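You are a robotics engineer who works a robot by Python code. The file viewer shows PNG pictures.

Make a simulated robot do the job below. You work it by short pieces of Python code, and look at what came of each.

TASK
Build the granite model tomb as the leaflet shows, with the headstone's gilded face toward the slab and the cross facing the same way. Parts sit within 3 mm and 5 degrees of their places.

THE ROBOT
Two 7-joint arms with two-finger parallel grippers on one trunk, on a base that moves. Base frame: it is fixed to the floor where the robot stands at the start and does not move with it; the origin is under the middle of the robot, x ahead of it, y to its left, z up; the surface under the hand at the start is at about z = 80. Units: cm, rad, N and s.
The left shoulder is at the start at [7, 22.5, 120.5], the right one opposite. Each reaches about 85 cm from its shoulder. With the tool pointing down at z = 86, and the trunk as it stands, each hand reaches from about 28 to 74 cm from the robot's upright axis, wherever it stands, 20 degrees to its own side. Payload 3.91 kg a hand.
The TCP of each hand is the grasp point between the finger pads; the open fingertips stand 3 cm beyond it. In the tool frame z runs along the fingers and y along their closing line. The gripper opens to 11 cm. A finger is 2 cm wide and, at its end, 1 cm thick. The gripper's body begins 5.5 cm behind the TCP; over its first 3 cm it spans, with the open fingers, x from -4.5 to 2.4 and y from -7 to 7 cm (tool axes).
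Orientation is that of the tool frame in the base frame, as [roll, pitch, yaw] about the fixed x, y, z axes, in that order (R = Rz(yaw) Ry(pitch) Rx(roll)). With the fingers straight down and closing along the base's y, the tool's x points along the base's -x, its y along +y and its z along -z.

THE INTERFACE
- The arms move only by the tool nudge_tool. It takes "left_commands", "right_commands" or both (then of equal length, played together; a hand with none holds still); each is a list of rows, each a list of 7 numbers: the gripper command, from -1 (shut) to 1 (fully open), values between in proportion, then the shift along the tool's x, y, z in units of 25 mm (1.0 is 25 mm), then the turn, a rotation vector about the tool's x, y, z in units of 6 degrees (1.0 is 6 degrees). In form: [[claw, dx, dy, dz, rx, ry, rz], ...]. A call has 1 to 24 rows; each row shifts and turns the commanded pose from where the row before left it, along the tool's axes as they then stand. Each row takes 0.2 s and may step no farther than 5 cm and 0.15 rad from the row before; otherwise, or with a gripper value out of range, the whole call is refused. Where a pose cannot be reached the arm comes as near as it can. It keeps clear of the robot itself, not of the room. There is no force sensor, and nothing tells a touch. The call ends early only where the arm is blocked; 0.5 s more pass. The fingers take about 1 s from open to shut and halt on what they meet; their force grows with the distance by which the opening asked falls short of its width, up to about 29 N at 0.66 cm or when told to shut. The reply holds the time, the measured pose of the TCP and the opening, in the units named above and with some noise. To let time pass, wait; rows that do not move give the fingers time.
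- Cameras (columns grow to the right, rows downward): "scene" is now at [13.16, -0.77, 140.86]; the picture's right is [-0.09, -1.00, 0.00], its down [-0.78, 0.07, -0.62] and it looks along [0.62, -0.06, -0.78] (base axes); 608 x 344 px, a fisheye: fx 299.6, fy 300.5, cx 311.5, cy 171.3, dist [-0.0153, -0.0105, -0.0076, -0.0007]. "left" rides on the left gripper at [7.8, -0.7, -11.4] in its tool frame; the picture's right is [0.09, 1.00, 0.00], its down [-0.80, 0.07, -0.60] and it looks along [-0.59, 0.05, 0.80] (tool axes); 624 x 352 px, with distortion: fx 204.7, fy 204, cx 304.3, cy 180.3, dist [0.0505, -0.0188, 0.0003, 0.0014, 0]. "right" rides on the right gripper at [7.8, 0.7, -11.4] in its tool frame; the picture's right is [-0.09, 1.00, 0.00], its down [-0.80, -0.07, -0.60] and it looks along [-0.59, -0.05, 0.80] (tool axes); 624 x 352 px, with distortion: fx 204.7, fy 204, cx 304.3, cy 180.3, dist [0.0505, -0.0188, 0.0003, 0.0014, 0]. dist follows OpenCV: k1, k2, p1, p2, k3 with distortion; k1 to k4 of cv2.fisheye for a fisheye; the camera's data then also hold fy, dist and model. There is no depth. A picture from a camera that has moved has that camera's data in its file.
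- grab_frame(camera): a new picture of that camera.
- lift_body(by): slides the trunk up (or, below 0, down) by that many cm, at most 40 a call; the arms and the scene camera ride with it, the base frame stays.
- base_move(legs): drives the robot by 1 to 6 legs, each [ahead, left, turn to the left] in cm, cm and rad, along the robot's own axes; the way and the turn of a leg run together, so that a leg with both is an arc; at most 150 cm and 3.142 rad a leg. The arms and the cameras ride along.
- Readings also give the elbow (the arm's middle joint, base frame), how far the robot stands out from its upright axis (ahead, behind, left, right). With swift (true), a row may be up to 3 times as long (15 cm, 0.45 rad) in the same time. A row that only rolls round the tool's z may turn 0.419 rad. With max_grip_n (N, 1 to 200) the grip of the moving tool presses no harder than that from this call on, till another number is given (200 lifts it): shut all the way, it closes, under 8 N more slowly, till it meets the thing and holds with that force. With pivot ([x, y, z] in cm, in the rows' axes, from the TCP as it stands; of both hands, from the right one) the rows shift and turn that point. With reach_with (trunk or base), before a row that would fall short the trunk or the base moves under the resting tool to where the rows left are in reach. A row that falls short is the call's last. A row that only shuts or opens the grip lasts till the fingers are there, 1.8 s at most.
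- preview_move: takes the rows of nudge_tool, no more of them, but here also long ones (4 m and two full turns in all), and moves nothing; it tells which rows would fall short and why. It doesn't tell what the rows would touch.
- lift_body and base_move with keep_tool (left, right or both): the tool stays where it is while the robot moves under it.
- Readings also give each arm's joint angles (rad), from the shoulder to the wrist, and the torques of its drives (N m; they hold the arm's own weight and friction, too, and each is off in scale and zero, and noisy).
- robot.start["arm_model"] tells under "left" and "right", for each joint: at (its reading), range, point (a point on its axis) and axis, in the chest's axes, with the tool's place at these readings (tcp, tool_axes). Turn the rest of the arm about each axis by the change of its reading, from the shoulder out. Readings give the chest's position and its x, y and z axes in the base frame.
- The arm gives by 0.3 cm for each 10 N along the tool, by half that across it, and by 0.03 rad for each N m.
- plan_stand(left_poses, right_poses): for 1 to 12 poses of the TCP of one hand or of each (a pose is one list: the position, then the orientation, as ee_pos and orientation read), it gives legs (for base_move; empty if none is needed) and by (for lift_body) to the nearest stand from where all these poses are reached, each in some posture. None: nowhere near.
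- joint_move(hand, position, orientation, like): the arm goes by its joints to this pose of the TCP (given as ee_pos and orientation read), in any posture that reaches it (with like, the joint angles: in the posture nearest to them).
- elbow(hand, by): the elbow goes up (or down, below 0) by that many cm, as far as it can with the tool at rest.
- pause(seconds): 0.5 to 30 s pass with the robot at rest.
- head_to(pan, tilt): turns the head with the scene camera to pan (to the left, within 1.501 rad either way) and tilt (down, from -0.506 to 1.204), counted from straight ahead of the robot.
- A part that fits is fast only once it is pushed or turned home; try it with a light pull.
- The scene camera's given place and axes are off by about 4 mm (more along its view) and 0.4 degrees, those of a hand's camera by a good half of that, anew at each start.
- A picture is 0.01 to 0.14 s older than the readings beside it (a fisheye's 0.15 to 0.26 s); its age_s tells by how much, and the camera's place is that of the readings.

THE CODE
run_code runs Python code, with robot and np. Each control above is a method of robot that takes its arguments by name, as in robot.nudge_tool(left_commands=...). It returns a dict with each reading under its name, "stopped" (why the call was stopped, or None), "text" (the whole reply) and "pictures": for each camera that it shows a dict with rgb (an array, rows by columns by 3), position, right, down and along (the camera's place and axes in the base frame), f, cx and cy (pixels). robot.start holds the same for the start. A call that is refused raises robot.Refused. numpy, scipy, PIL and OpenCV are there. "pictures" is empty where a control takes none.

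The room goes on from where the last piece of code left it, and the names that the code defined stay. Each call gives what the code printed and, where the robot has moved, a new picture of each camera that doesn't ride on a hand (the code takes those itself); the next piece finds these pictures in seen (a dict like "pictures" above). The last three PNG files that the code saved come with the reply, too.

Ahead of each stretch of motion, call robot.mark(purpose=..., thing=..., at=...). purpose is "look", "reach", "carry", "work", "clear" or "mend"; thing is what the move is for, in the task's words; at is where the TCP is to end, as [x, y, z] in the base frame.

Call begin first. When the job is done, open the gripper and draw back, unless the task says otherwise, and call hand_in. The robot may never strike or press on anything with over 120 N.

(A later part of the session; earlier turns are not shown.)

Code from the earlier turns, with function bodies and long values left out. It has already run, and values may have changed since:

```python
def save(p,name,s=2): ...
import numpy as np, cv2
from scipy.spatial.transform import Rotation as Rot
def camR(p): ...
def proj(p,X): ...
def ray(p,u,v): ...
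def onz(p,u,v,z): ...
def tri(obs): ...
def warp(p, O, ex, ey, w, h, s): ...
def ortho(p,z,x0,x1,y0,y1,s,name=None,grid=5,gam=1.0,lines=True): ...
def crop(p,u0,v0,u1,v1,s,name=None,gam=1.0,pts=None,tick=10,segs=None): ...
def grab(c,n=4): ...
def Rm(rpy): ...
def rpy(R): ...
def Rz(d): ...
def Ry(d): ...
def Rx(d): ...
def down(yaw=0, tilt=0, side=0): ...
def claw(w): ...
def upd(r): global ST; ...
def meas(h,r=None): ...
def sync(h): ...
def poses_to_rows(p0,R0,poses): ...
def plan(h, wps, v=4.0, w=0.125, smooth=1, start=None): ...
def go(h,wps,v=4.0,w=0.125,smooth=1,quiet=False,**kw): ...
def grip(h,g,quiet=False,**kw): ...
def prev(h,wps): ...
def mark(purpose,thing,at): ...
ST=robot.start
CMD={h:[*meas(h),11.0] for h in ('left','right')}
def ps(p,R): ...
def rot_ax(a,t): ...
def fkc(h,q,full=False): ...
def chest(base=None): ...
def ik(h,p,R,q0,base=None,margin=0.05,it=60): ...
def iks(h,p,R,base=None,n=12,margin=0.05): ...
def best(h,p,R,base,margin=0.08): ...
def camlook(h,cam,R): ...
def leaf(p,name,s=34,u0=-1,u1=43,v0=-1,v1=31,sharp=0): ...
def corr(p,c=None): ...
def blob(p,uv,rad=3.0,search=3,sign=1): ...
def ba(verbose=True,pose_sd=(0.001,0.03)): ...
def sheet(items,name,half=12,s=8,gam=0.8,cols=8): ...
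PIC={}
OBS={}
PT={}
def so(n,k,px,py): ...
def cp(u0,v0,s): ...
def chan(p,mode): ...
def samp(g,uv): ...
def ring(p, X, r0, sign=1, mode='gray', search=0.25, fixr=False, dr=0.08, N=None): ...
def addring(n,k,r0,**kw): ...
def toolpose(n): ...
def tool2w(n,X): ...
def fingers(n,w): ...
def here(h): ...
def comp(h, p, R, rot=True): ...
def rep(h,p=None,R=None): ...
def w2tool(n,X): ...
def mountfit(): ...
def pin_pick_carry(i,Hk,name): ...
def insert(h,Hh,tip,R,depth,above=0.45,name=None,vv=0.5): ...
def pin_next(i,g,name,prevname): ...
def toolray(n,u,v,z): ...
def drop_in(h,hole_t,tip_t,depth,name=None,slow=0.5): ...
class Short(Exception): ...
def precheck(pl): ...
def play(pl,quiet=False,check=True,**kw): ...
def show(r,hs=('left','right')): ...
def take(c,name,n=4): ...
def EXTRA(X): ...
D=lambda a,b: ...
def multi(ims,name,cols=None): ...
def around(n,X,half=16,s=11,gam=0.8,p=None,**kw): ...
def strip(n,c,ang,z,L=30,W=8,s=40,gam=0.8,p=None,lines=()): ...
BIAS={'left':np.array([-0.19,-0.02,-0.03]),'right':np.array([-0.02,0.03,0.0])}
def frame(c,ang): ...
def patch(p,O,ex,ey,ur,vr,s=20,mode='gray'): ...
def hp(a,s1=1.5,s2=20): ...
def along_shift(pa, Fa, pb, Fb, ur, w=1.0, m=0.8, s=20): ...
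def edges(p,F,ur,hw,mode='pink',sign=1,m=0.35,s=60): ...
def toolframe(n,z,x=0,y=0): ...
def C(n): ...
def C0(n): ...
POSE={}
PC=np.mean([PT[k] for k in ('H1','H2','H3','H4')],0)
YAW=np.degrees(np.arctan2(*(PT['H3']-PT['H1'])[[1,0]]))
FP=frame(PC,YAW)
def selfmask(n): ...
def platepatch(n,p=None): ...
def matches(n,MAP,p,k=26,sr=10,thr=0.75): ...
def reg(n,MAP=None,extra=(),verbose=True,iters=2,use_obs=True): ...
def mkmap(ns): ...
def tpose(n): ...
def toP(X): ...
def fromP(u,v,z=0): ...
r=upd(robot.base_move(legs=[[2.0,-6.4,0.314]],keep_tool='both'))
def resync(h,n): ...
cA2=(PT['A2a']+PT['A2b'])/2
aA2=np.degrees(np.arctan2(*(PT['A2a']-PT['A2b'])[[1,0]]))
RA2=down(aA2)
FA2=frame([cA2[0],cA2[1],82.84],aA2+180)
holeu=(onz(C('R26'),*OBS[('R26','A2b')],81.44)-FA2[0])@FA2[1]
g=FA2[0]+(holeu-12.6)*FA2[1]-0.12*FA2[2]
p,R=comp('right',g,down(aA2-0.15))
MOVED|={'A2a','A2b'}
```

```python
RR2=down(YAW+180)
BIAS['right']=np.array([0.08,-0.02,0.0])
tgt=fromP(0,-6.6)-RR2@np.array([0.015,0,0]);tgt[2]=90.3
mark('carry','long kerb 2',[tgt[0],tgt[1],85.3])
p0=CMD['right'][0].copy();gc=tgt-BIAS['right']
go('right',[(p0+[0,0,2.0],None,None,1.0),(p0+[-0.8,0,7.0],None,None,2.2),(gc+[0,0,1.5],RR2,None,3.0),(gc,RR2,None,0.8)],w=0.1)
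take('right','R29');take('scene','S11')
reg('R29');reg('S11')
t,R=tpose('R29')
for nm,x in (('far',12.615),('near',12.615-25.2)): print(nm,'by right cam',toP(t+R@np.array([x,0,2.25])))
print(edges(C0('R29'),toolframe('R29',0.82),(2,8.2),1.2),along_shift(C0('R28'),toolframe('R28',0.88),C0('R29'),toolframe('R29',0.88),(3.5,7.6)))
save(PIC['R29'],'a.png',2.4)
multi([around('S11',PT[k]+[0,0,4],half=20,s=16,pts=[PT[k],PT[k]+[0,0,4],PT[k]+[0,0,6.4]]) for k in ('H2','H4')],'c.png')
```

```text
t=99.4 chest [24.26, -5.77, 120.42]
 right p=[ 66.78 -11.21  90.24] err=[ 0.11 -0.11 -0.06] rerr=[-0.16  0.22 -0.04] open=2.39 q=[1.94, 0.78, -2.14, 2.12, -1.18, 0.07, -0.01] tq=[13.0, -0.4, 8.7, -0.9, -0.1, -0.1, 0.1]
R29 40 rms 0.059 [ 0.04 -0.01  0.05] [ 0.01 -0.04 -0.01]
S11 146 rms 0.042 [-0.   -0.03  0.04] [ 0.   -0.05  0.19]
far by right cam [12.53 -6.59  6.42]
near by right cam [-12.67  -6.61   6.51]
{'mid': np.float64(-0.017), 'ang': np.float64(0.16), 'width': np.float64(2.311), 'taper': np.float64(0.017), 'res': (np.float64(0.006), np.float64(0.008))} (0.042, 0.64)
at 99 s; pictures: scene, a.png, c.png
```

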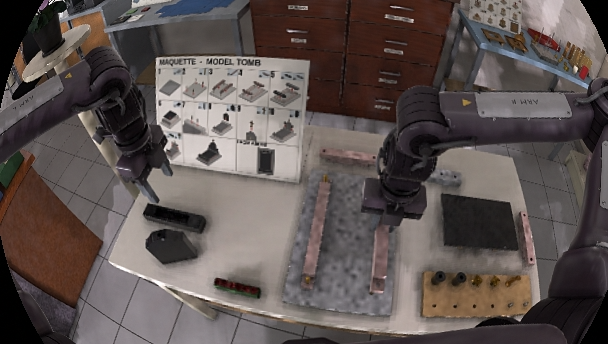

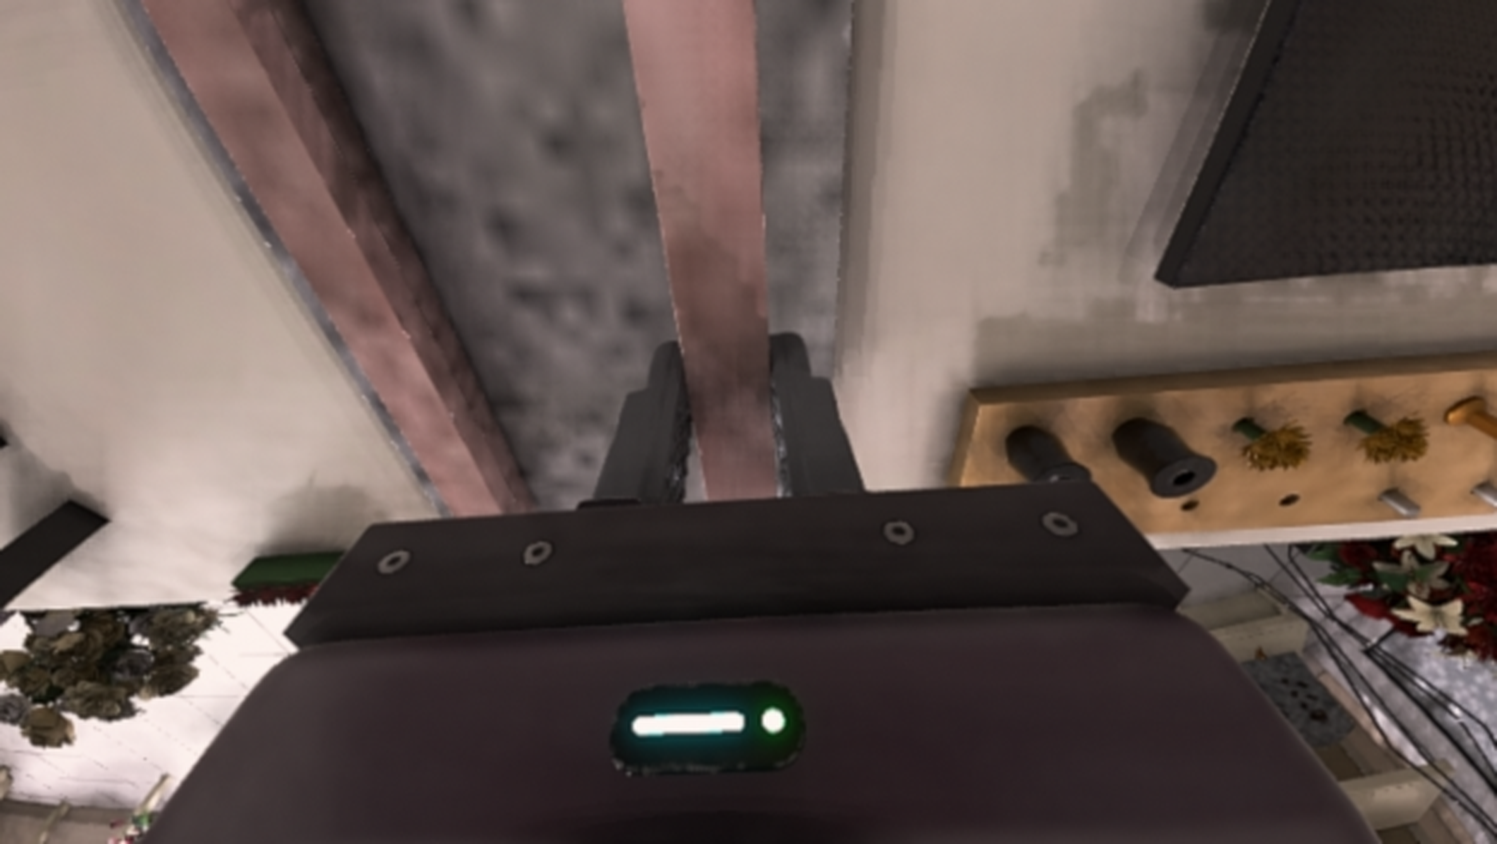

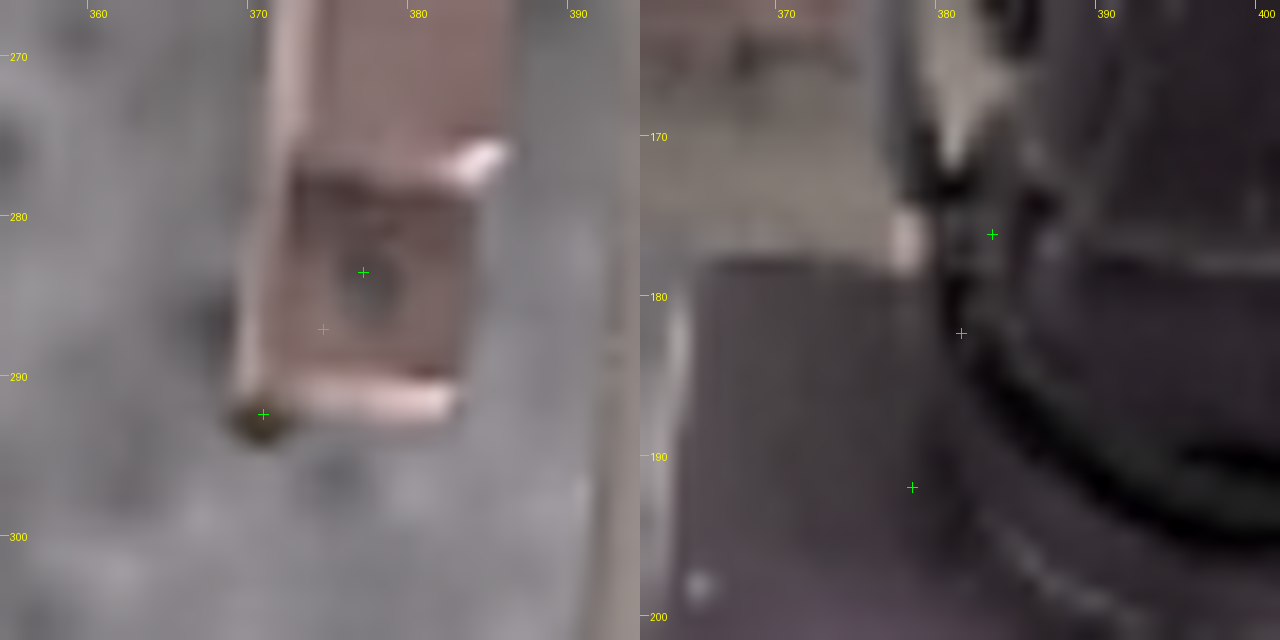

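```python
sn=blob(PIC['S11'],(377.6,284.4),rad=3,search=1)[0];print(sn)
for z in (6.35,6.5): print(toP(onz(C('S11'),*sn,PC[2]+z)),toP(onz(C('S11'),377.6,284.4,PC[2]+z)))
multi([strip('R29',fromP(0,6.6),YAW,PC[2]+2.8,L=20,W=5,s=60,lines=(-1.2,1.2)),strip('R29',fromP(0,-6.6),YAW,PC[2]+7.85,L=20,W=5,s=60,lines=(-1.2,1.2)),strip('R29',fromP(0,-10.8),YAW,PC[2],L=20,W=5,s=60,lines=(0,)),strip('R21',fromP(0,-10.8),YAW,PC[2],L=20,W=5,s=60,lines=(0,))],'a.png',cols=1)
```

```text
[377.80560598 284.14678295]
[-12.7   -6.72   6.35] [-12.76  -6.69   6.35]
[-12.75  -6.69   6.5 ] [-12.81  -6.66   6.5 ]
at 99 s; pictures: a.png
```

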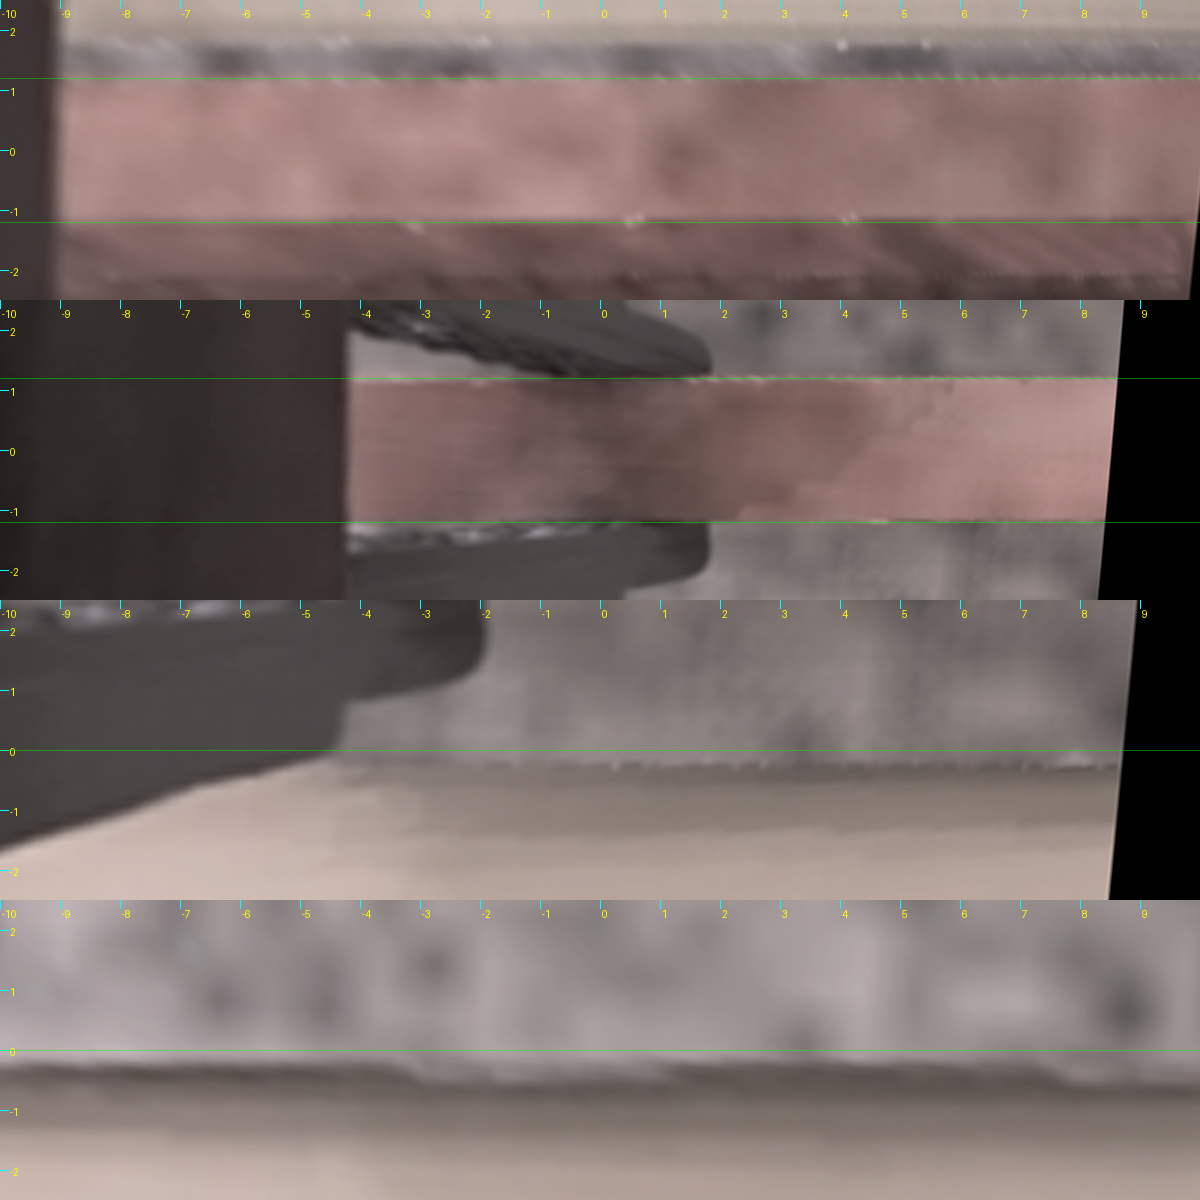

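```python
p0=CMD['right'][0].copy();c=0.11*FP[1]+0.03*FP[2]
tq0=np.array(ST['right_joint torques'])
go('right',[(p0+c+[0,0,-0.6],None,None,0.5),(p0+c+[0,0,-1.8],None,None,0.4)],smooth=0.6)
print((np.array(ST['right_joint torques'])-tq0).round(1))
take('right','R30');take('scene','S12')
for n in ('R30','S12'): reg(n)
t,R=tpose('R30')
for nm,x in (('far',12.6),('near',-12.6)): print(nm,toP(t+R@np.array([x,0,2.25])))
print(edges(C0('R30'),toolframe('R30',0.82),(2,8.2),1.2))
multi([around('S12',PT['H2']+[0,0,4],half=16,s=15,pts=[PT['H2']+[0,0,4.65]]),strip('R30',fromP(0,-6.6),YAW,PC[2]+6.05,L=20,W=5,s=40,lines=(-1.2,1.2))],'b.png')
```

```text
t=100.9 chest [24.26, -5.78, 120.42]
 right p=[ 66.92 -11.12  88.41] err=[ 0.14 -0.06 -0.09] rerr=[-0.15  0.11 -0.04] open=2.39 q=[1.89, 0.76, -2.15, 2.1, -1.15, 0.03, -0.03] tq=[13.9, -0.2, 7.9, -0.7, -0.1, -0.2, 0.1]
[ 0.9  0.2 -0.8  0.2  0.  -0.1 -0. ]
R30 40 rms 0.053 [ 0.03  0.04 -0.03] [ 0.02  0.03 -0.07]
S12 135 rms 0.041 [-0.   -0.03  0.03] [-0.   -0.05  0.23]
far [12.69 -6.53  4.48]
near [-12.51  -6.55   4.56]
{'mid': np.float64(-0.012), 'ang': np.float64(0.14), 'width': np.float64(2.378), 'taper': np.float64(0.0115), 'res': (np.float64(0.011), np.float64(0.011))}
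at 101 s; pictures: scene, b.png
```

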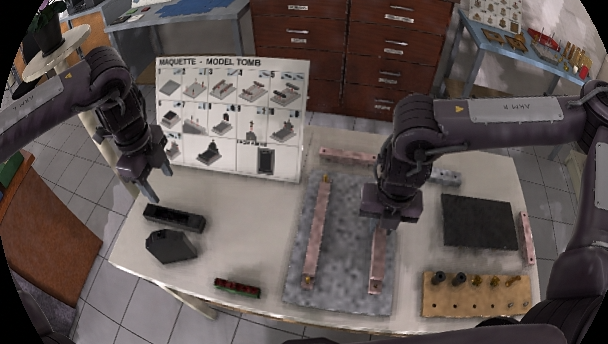

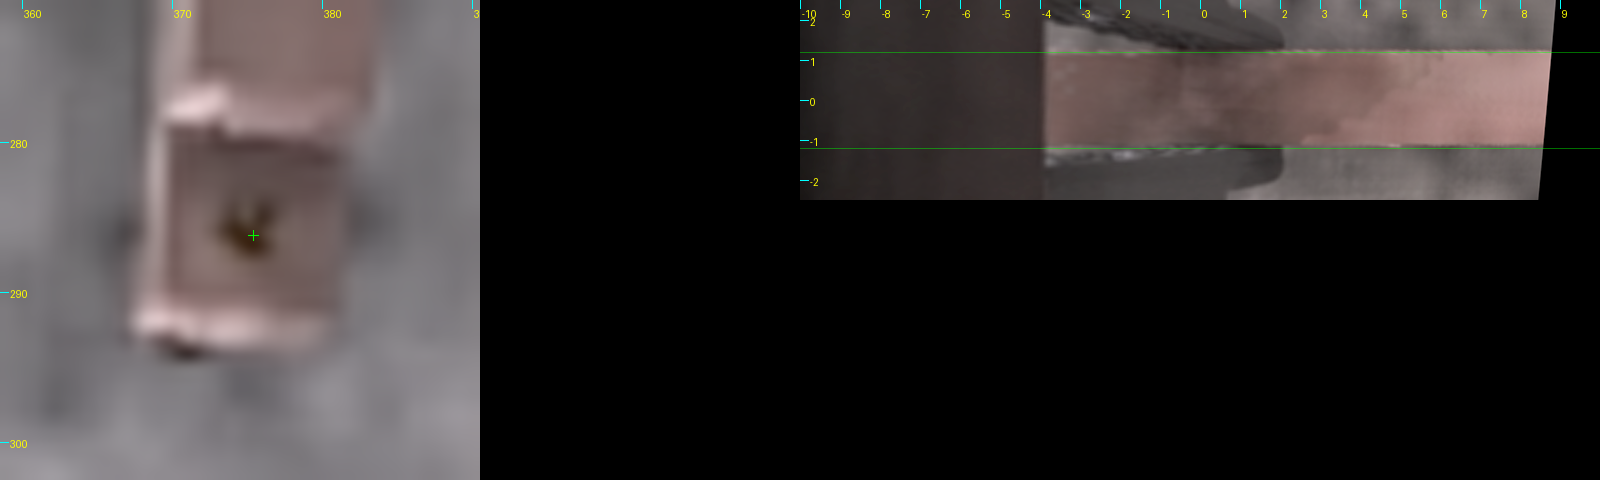

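```python
p0=CMD['right'][0].copy();tq0=np.array(ST['right_joint torques']);c=-0.05*FP[1]-0.03*FP[2]
go('right',[(p0+c+[0,0,-2.6],None,None,0.9),(p0+c+[0,0,-3.25],None,None,0.4)],smooth=0.6)
print((np.array(ST['right_joint torques'])-tq0).round(1))
take('right','R31');reg('R31');t,R=tpose('R31');print(toP(t+R@np.array([0,0,2.25])))
```

```text
t=102.5 chest [24.27, -5.78, 120.57]
 right p=[ 66.89 -11.17  85.51] err=[ 0.16 -0.07  0.26] rerr=[-0.04  0.11 -0.04] open=2.39 q=[1.78, 0.76, -2.14, 2.05, -1.13, -0.05, -0.06] tq=[12.6, -0.2, 7.6, -0.0, 0.0, -0.1, 0.1]
[-1.3 -0.  -0.3  0.7  0.2  0.2  0.1]
R31 36 rms 0.055 [-0.01  0.03  0.04] [ 0.03 -0.01  0.03]
[ 0.01 -6.63  1.42]
at 103 s; pictures: scene
```

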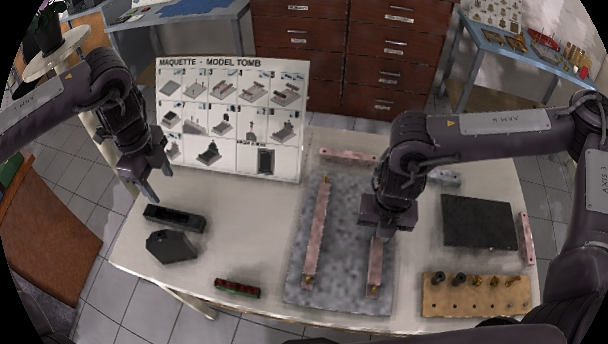

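```python
mark('clear','long kerb 2',CMD['right'][0]+[0,0,6])
grip('right',4.6,quiet=True)
cB1=(PT['B1a']+PT['B1b'])/2;aB1=np.degrees(np.arctan2(*(PT['B1a']-PT['B1b'])[[1,0]]));print(cB1,aB1)
RB1=down(aB1);FB1=frame([cB1[0],cB1[1],82.84],aB1+180)
g=np.array([cB1[0],cB1[1],83.65]);mark('reach','short kerb 1',g)
p0=CMD['right'][0].copy();gc=g-np.array([0.12,0,0])
go('right',[(p0+[0,0,4],None,None,2.0),(p0+[2,1,8],down(172)),(gc+[-1,0,8],RB1),(gc+[0,0,5],RB1,None,2.0)])
take('right','R32');take('scene','S13');reg('S13');save(PIC['R32'],'a.png',2.4)
addring('R32','B1b',0.42)
multi([strip('R32',cB1,aB1+180,82.84,L=20,s=60,W=8,lines=(-1.2,1.2))],'c.png',cols=1)
print(edges(C('R32'),FB1,(-3,5),1.2,mode='gray'))
crop(C('S13'),270,160,410,325,7,'b.png',pts=[PT[k]+[0,0,4] for k in ('H1','H2','H3','H4')])
```

```text
[89.14614037 -1.8267912  82.82601352] 91.93712561704807
t=108.2 chest [24.36, -5.76, 120.45]
 right p=[89.19 -1.8  88.86] err=[0.16 0.03 0.21] rerr=[-0.16 -0.21  0.23] open=4.55 q=[1.65, 0.2, -2.04, 0.81, -1.28, 0.36, 0.92] tq=[20.3, 1.4, 5.3, -2.5, -0.1, -0.2, 0.1]
S13 148 rms 0.044 [ 0.01 -0.02  0.06] [-0.01 -0.03  0.19]
R32 B1b d [-0.12 -0.08  0.  ] r 0.38 q 7.2
{'mid': np.float64(-0.092), 'ang': np.float64(0.03), 'width': np.float64(2.403), 'taper': np.float64(-0.0022), 'res': (np.float64(0.008), np.float64(0.005))}
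at 108 s; pictures: scene, a.png, c.png, b.png
```

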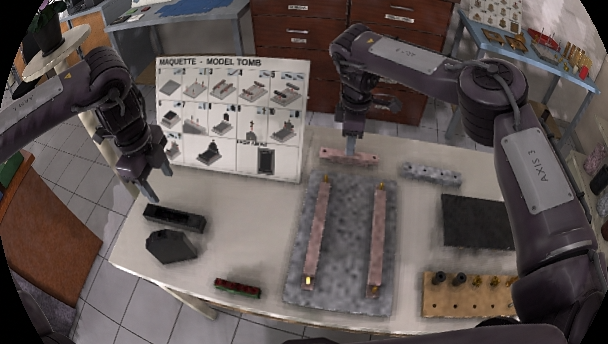

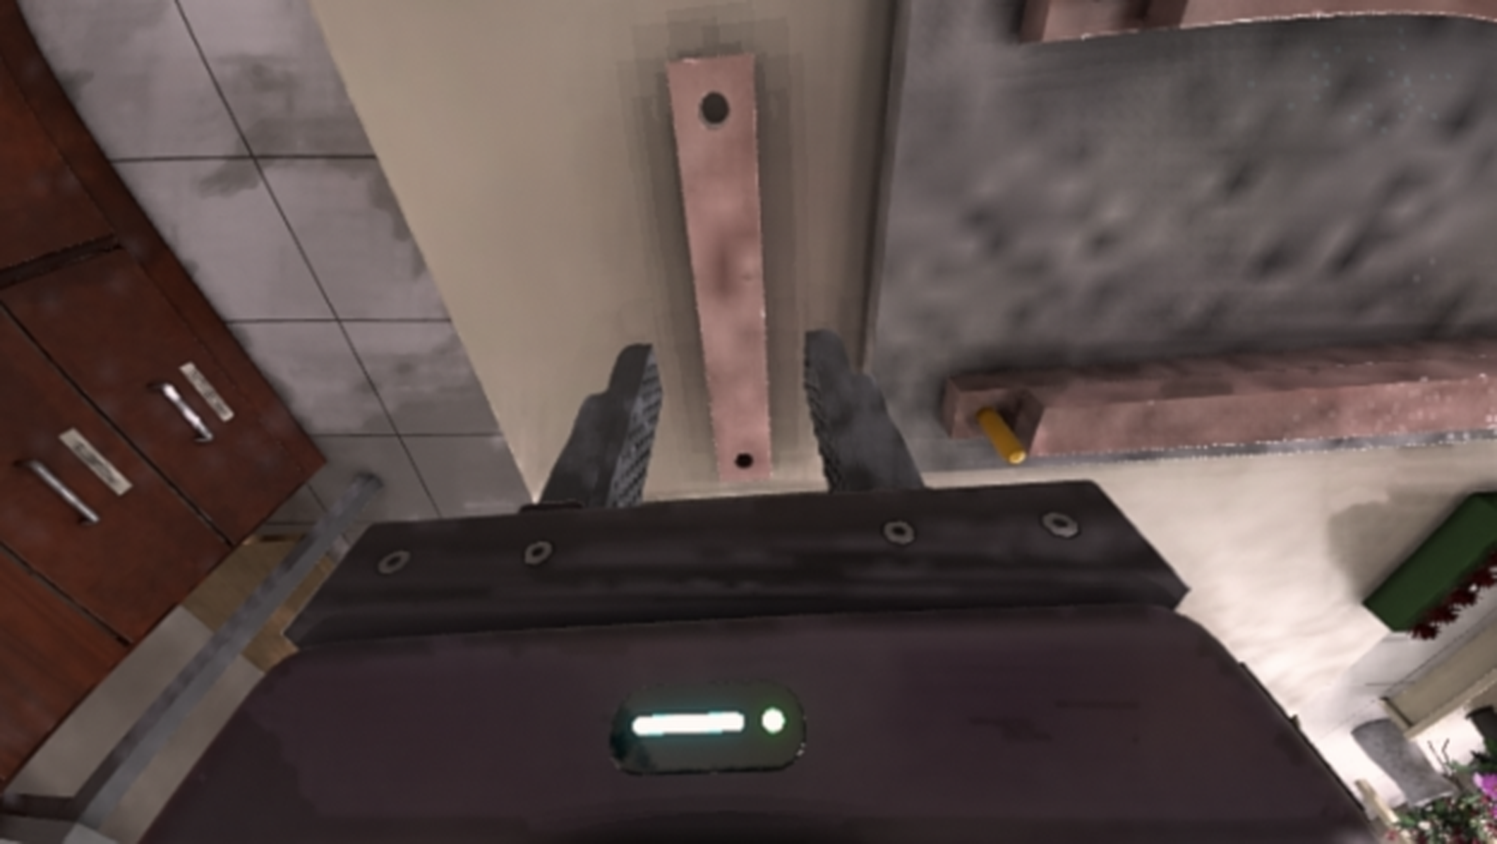

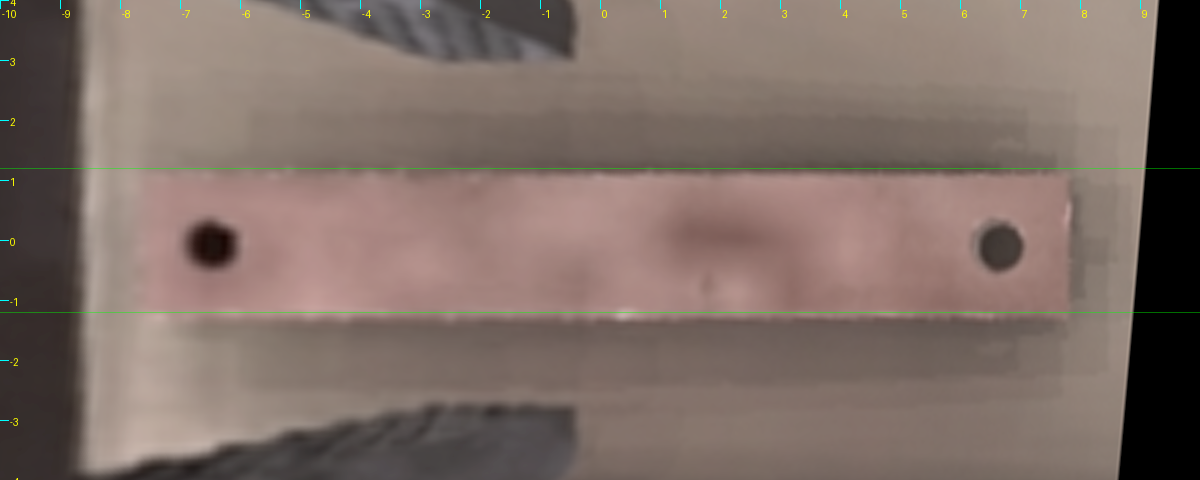

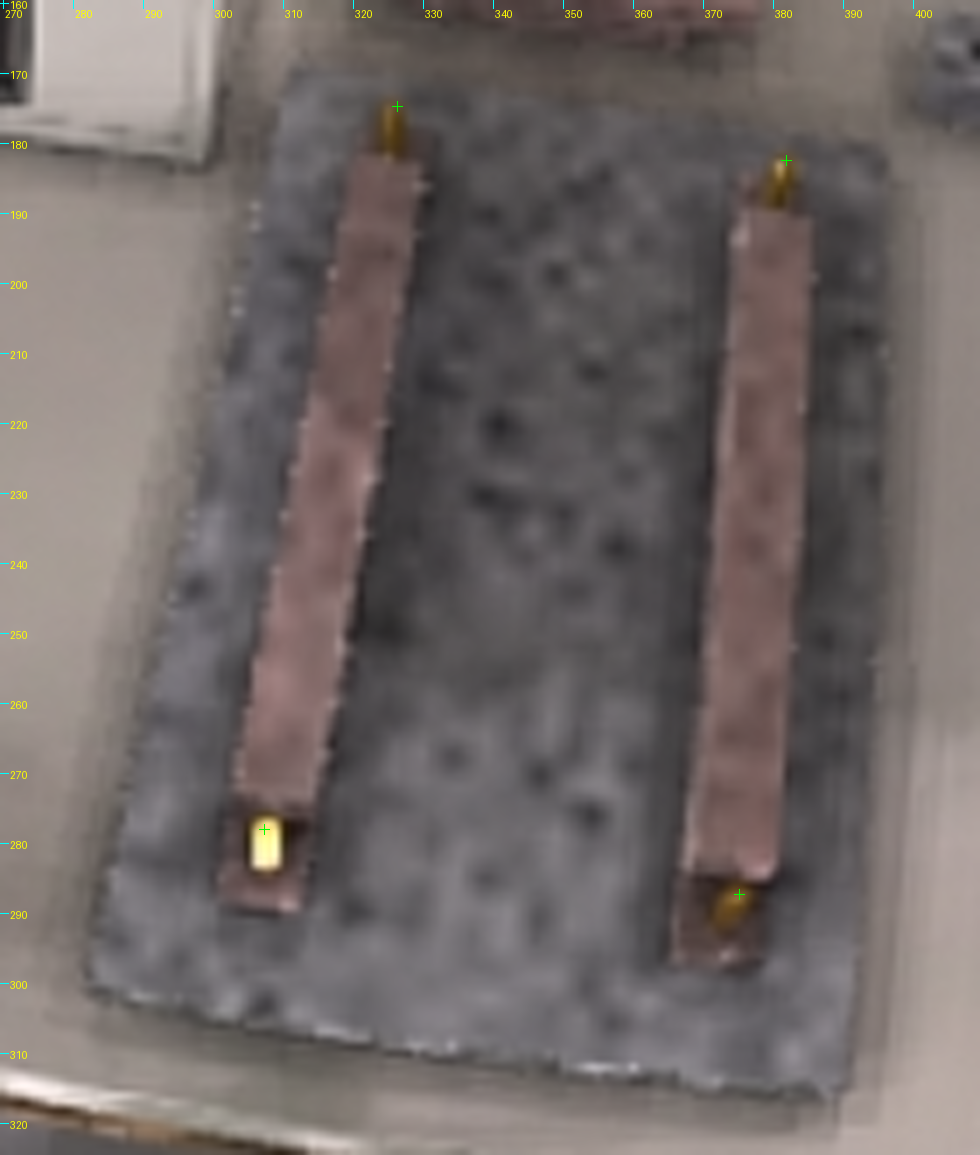

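```python
g=FB1[0]+0.08*FB1[1]-0.09*FB1[2];g[2]=83.65
p,R=comp('right',g,RB1)
go('right',[(p,R,4.6,1.5)],quiet=True)
grip('right',0);take('right','R33');MOVED|={'B1a','B1b'}
def inhand(n,zt,x=6.6,hw=1.2,ur=(2,5.8)):
    t,R=toolpose(n);o=ring(C0(n),t+R@np.array([x,0,zt]),0.4,N=R.T[:2]);e=edges(C0(n),toolframe(n,zt),ur,hw,mode='gray')
    h=w2tool(n,o[1]);print(n,'hole in tool',h.round(3),'r %.2f'%o[2],e);return h
hB=inhand('R33',0.82)
RS=down(YAW+90)
tgt=fromP(12.6,0)-RS@np.array([hB[0]-6.6,0,0]);tgt[2]=PC[2]+3.65+3.6
BIAS['right']=np.array([0.12,-0.03,0.03])
mark('carry','short kerb 1',[tgt[0],tgt[1],85.3])
p0=CMD['right'][0].copy();gc=tgt-BIAS['right']
go('right',[(p0+[0,0,2.0],None,None,1.0),(p0+[-0.5,0,7.0],None,None,2.2),(gc+[0.5,0,2.0],RS,None,2.5),(gc,RS,None,0.9)],w=0.1)
take('right','R34');reg('R34');save(PIC['R34'],'a.png',2.4)
hB=inhand('R34',0.82)
t,R=tpose('R34')
for x in (0,-13.2): print(toP(t+R@(hB+[x,0,0])))
around('R34',PT['H4']+[0,0,5],half=30,s=14,pts=[PT['H4']+[0,0,4]]).save('b.png')
```

```text
t=111.0 chest [24.36, -5.76, 120.45]
 right p=[89.11 -2.04 83.73] err=[ 0.14 -0.11  0.07] rerr=[-0.22  0.01  0.08] open=2.42 q=[1.55, 0.17, -2.05, 0.74, -1.21, 0.34, 0.91] tq=[18.1, 0.6, 4.4, -2.0, -0.5, 0.2, 0.0]
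R33 hole in tool [6.474 0.046 0.82 ] r 0.35 {'mid': np.float64(-0.019), 'ang': np.float64(0.13), 'width': np.float64(2.478), 'taper': np.float64(-0.016), 'res': (np.float64(0.002), np.float64(0.004))}
t=114.5 chest [24.29, -5.7, 120.39]
 right p=[79.2  -4.2  89.01] err=[ 0.19 -0.03  0.12] rerr=[0.11 0.04 0.12] open=2.42 q=[1.74, 0.5, -1.98, 1.5, -1.25, 0.17, 1.26] tq=[17.8, 0.6, 8.6, -2.0, -0.2, -0.1, 0.1]
R34 87 rms 0.059 [-0.05 -0.07 -0.01] [-0.01 -0.02  0.01]
R34 hole in tool [6.361e+00 3.000e-03 8.200e-01] r 0.44 {'mid': np.float64(-0.023), 'ang': np.float64(0.1), 'width': np.float64(2.415), 'taper': np.float64(-0.0008), 'res': (np.float64(0.005), np.float64(0.007))}
[12.54 -6.57  6.45]
[12.49  6.63  6.46]
at 115 s; pictures: scene, a.png, b.png
```

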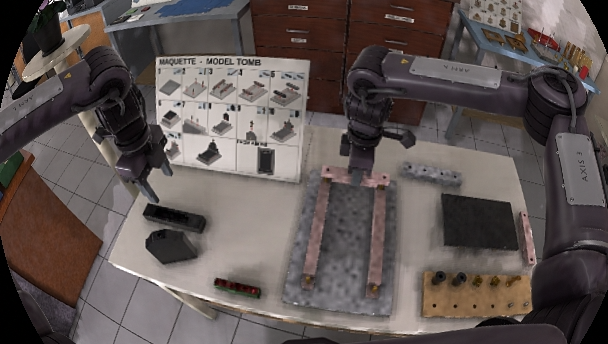

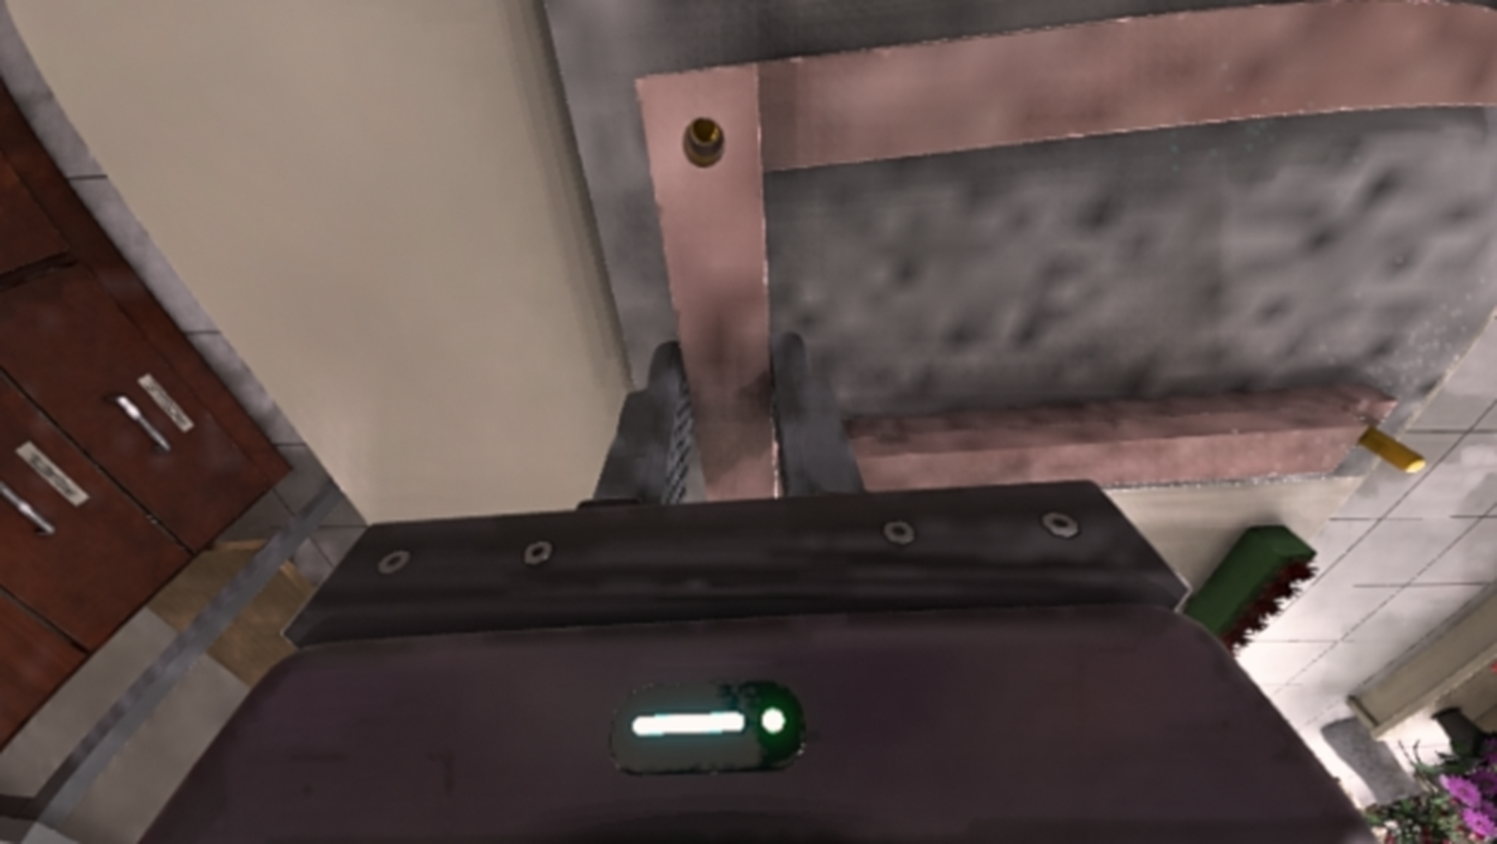

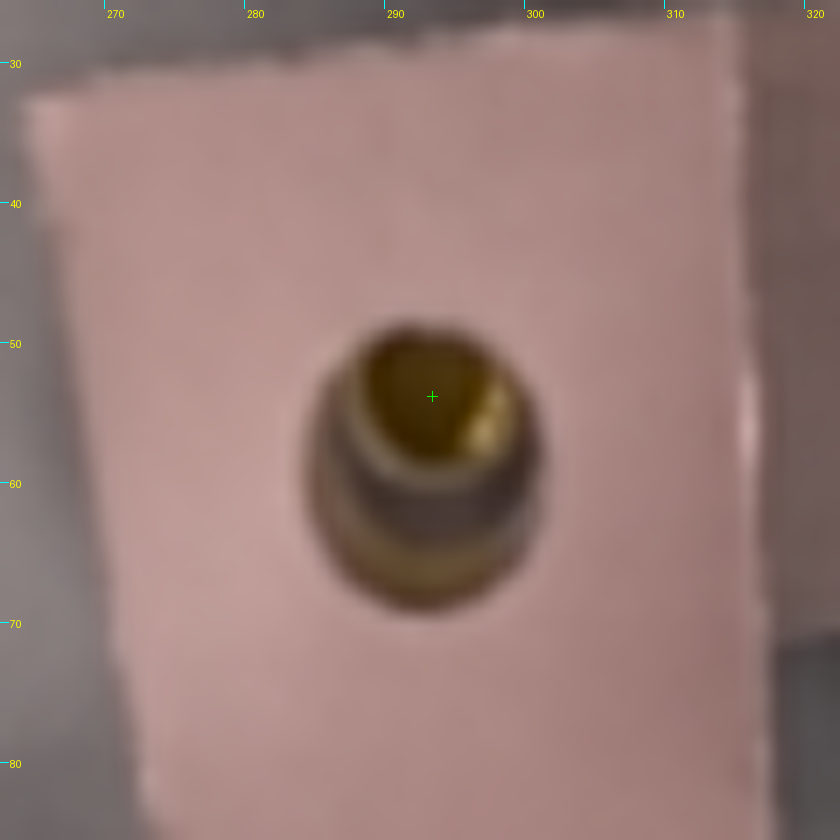

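```python
def lower_on(h,c,d1,dtot,name,tool_pt,expect):
    p0=CMD[h][0].copy();tq0=np.array(ST[h+'_joint torques'])
    go(h,[(p0+c+[0,0,-max(d1-1.2,0.3)],None,None,0.5),(p0+c+[0,0,-d1],None,None,0.4)],smooth=0.6,quiet=True)
    take(h,name);reg(name);t,R=tpose(name);z=toP(t+R@np.array(tool_pt))
    print('stage 1',z,'expect z',round(expect-d1,2),'ee err',(meas(h)[0]-CMD[h][0]).round(2),'dtq',(np.array(ST[h+'_joint torques'])-tq0).round(1))
    if z[2]-(expect-d1)>0.25: print('LAG');return False
    go(h,[(p0+c+[0,0,-dtot+0.6],None,None,0.8),(p0+c+[0,0,-dtot],None,None,0.4)],smooth=0.6,quiet=True)
    take(h,name+'b');reg(name+'b');t,R=tpose(name+'b')
    print('stage 2',toP(t+R@np.array(tool_pt)),'ee err',(meas(h)[0]-CMD[h][0]).round(2),'dtq',(np.array(ST[h+'_joint torques'])-tq0).round(1))
    return True
lower_on('right',0.07*FP[1]-0.03*FP[2],1.7,3.75,'R35',hB,6.45)
save(PIC[[k for k in PIC if k.startswith('R35')][-1]],'a.png',2.4)
```

```text
R35 75 rms 0.068 [0.   0.06 0.07] [-0.09 -0.07  0.04]
stage 1 [12.67 -6.48  4.75] expect z 4.75 ee err [ 0.2  -0.03  0.22] dtq [-3.1 -0.3 -1.7  0.7 -0.2 -0.2  0. ]
R35b 70 rms 0.073 [-0.05  0.03  0.08] [-0.08  0.07  0.11]
stage 2 [12.72 -6.6   3.61] ee err [ 0.29 -0.05  1.06] dtq [-9.8 -1.3 -5.2  2.4  1.5  0.3 -0. ]
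at 117 s; pictures: scene, a.png
```

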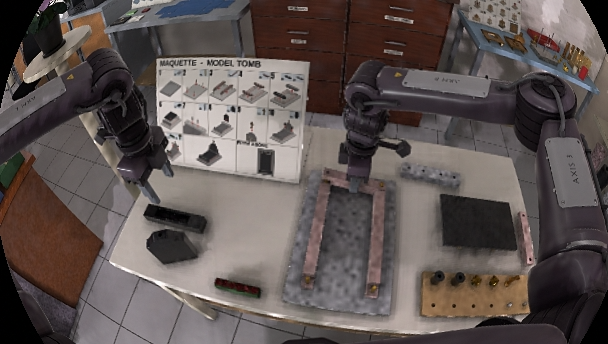

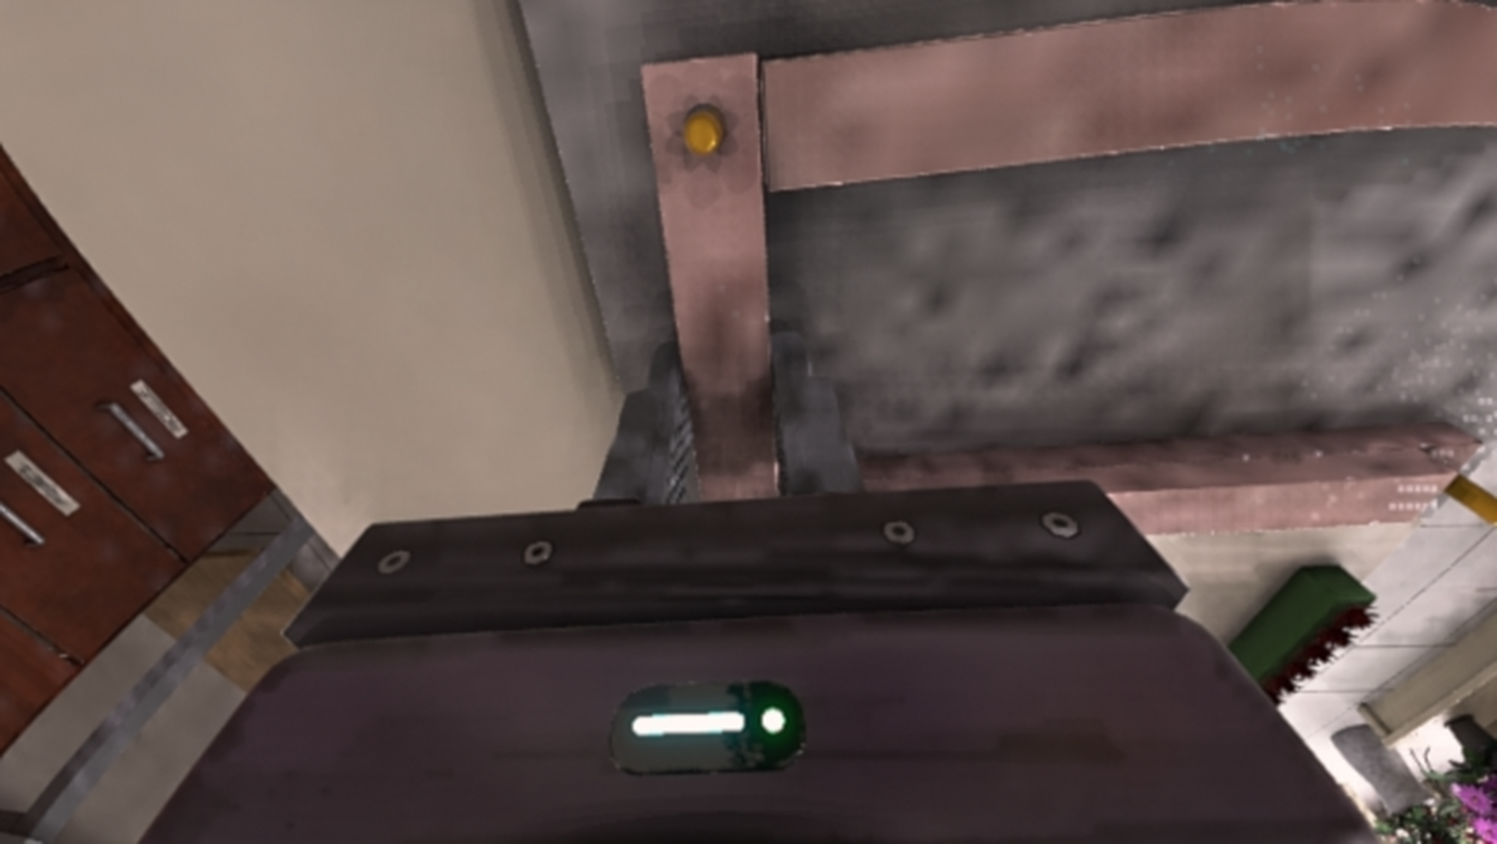

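```python
take('scene','S14',6);reg('S14')
crop(C('S14'),308,150,400,205,15,'a.png',pts=[PT['H3']+[0,0,4],PT['H4']+[0,0,4],PT['H3']+[0,0,5.4]])
multi([crop(C(n),240,10,350,215,4.5,gam=0.8) for n in ('R34','R35','R35b')],'b.png')
for n in ('R34','R35','R35b'):
    print(n,edges(C0(n),toolframe(n,0.82),(2,5.8),1.2,mode='gray'),[toP(tpose(n)[0])],Rot.from_matrix(tpose(n)[1]@RS.T).as_rotvec(degrees=True).round(2))
around('R32',PT['H3']+[0,0,3],half=26,s=16,pts=[PT['H3']+[0,0,4],PT['H3']+[0,0,1.4]]).save('c.png')
```

```text
S14 114 rms 0.044 [0.06 0.02 0.07] [-0.01 -0.    0.19]
R34 {'mid': np.float64(-0.023), 'ang': np.float64(0.1), 'width': np.float64(2.415), 'taper': np.float64(-0.0008), 'res': (np.float64(0.005), np.float64(0.007))} [array([12.52, -0.21,  7.27])] [0.07 0.12 0.2 ]
R35 {'mid': np.float64(-0.011), 'ang': np.float64(-0.33), 'width': np.float64(2.443), 'taper': np.float64(-0.0177), 'res': (np.float64(0.001), np.float64(0.003))} [array([12.66, -0.13,  5.67])] [0.84 0.09 0.18]
R35b {'mid': np.float64(0.009), 'ang': np.float64(-0.48), 'width': np.float64(2.511), 'taper': np.float64(-0.0357), 'res': (np.float64(0.001), np.float64(0.003))} [array([12.72, -0.24,  4.47])] [ 0.34 -0.04  0.03]
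at 117 s; pictures: a.png, b.png, c.png
```

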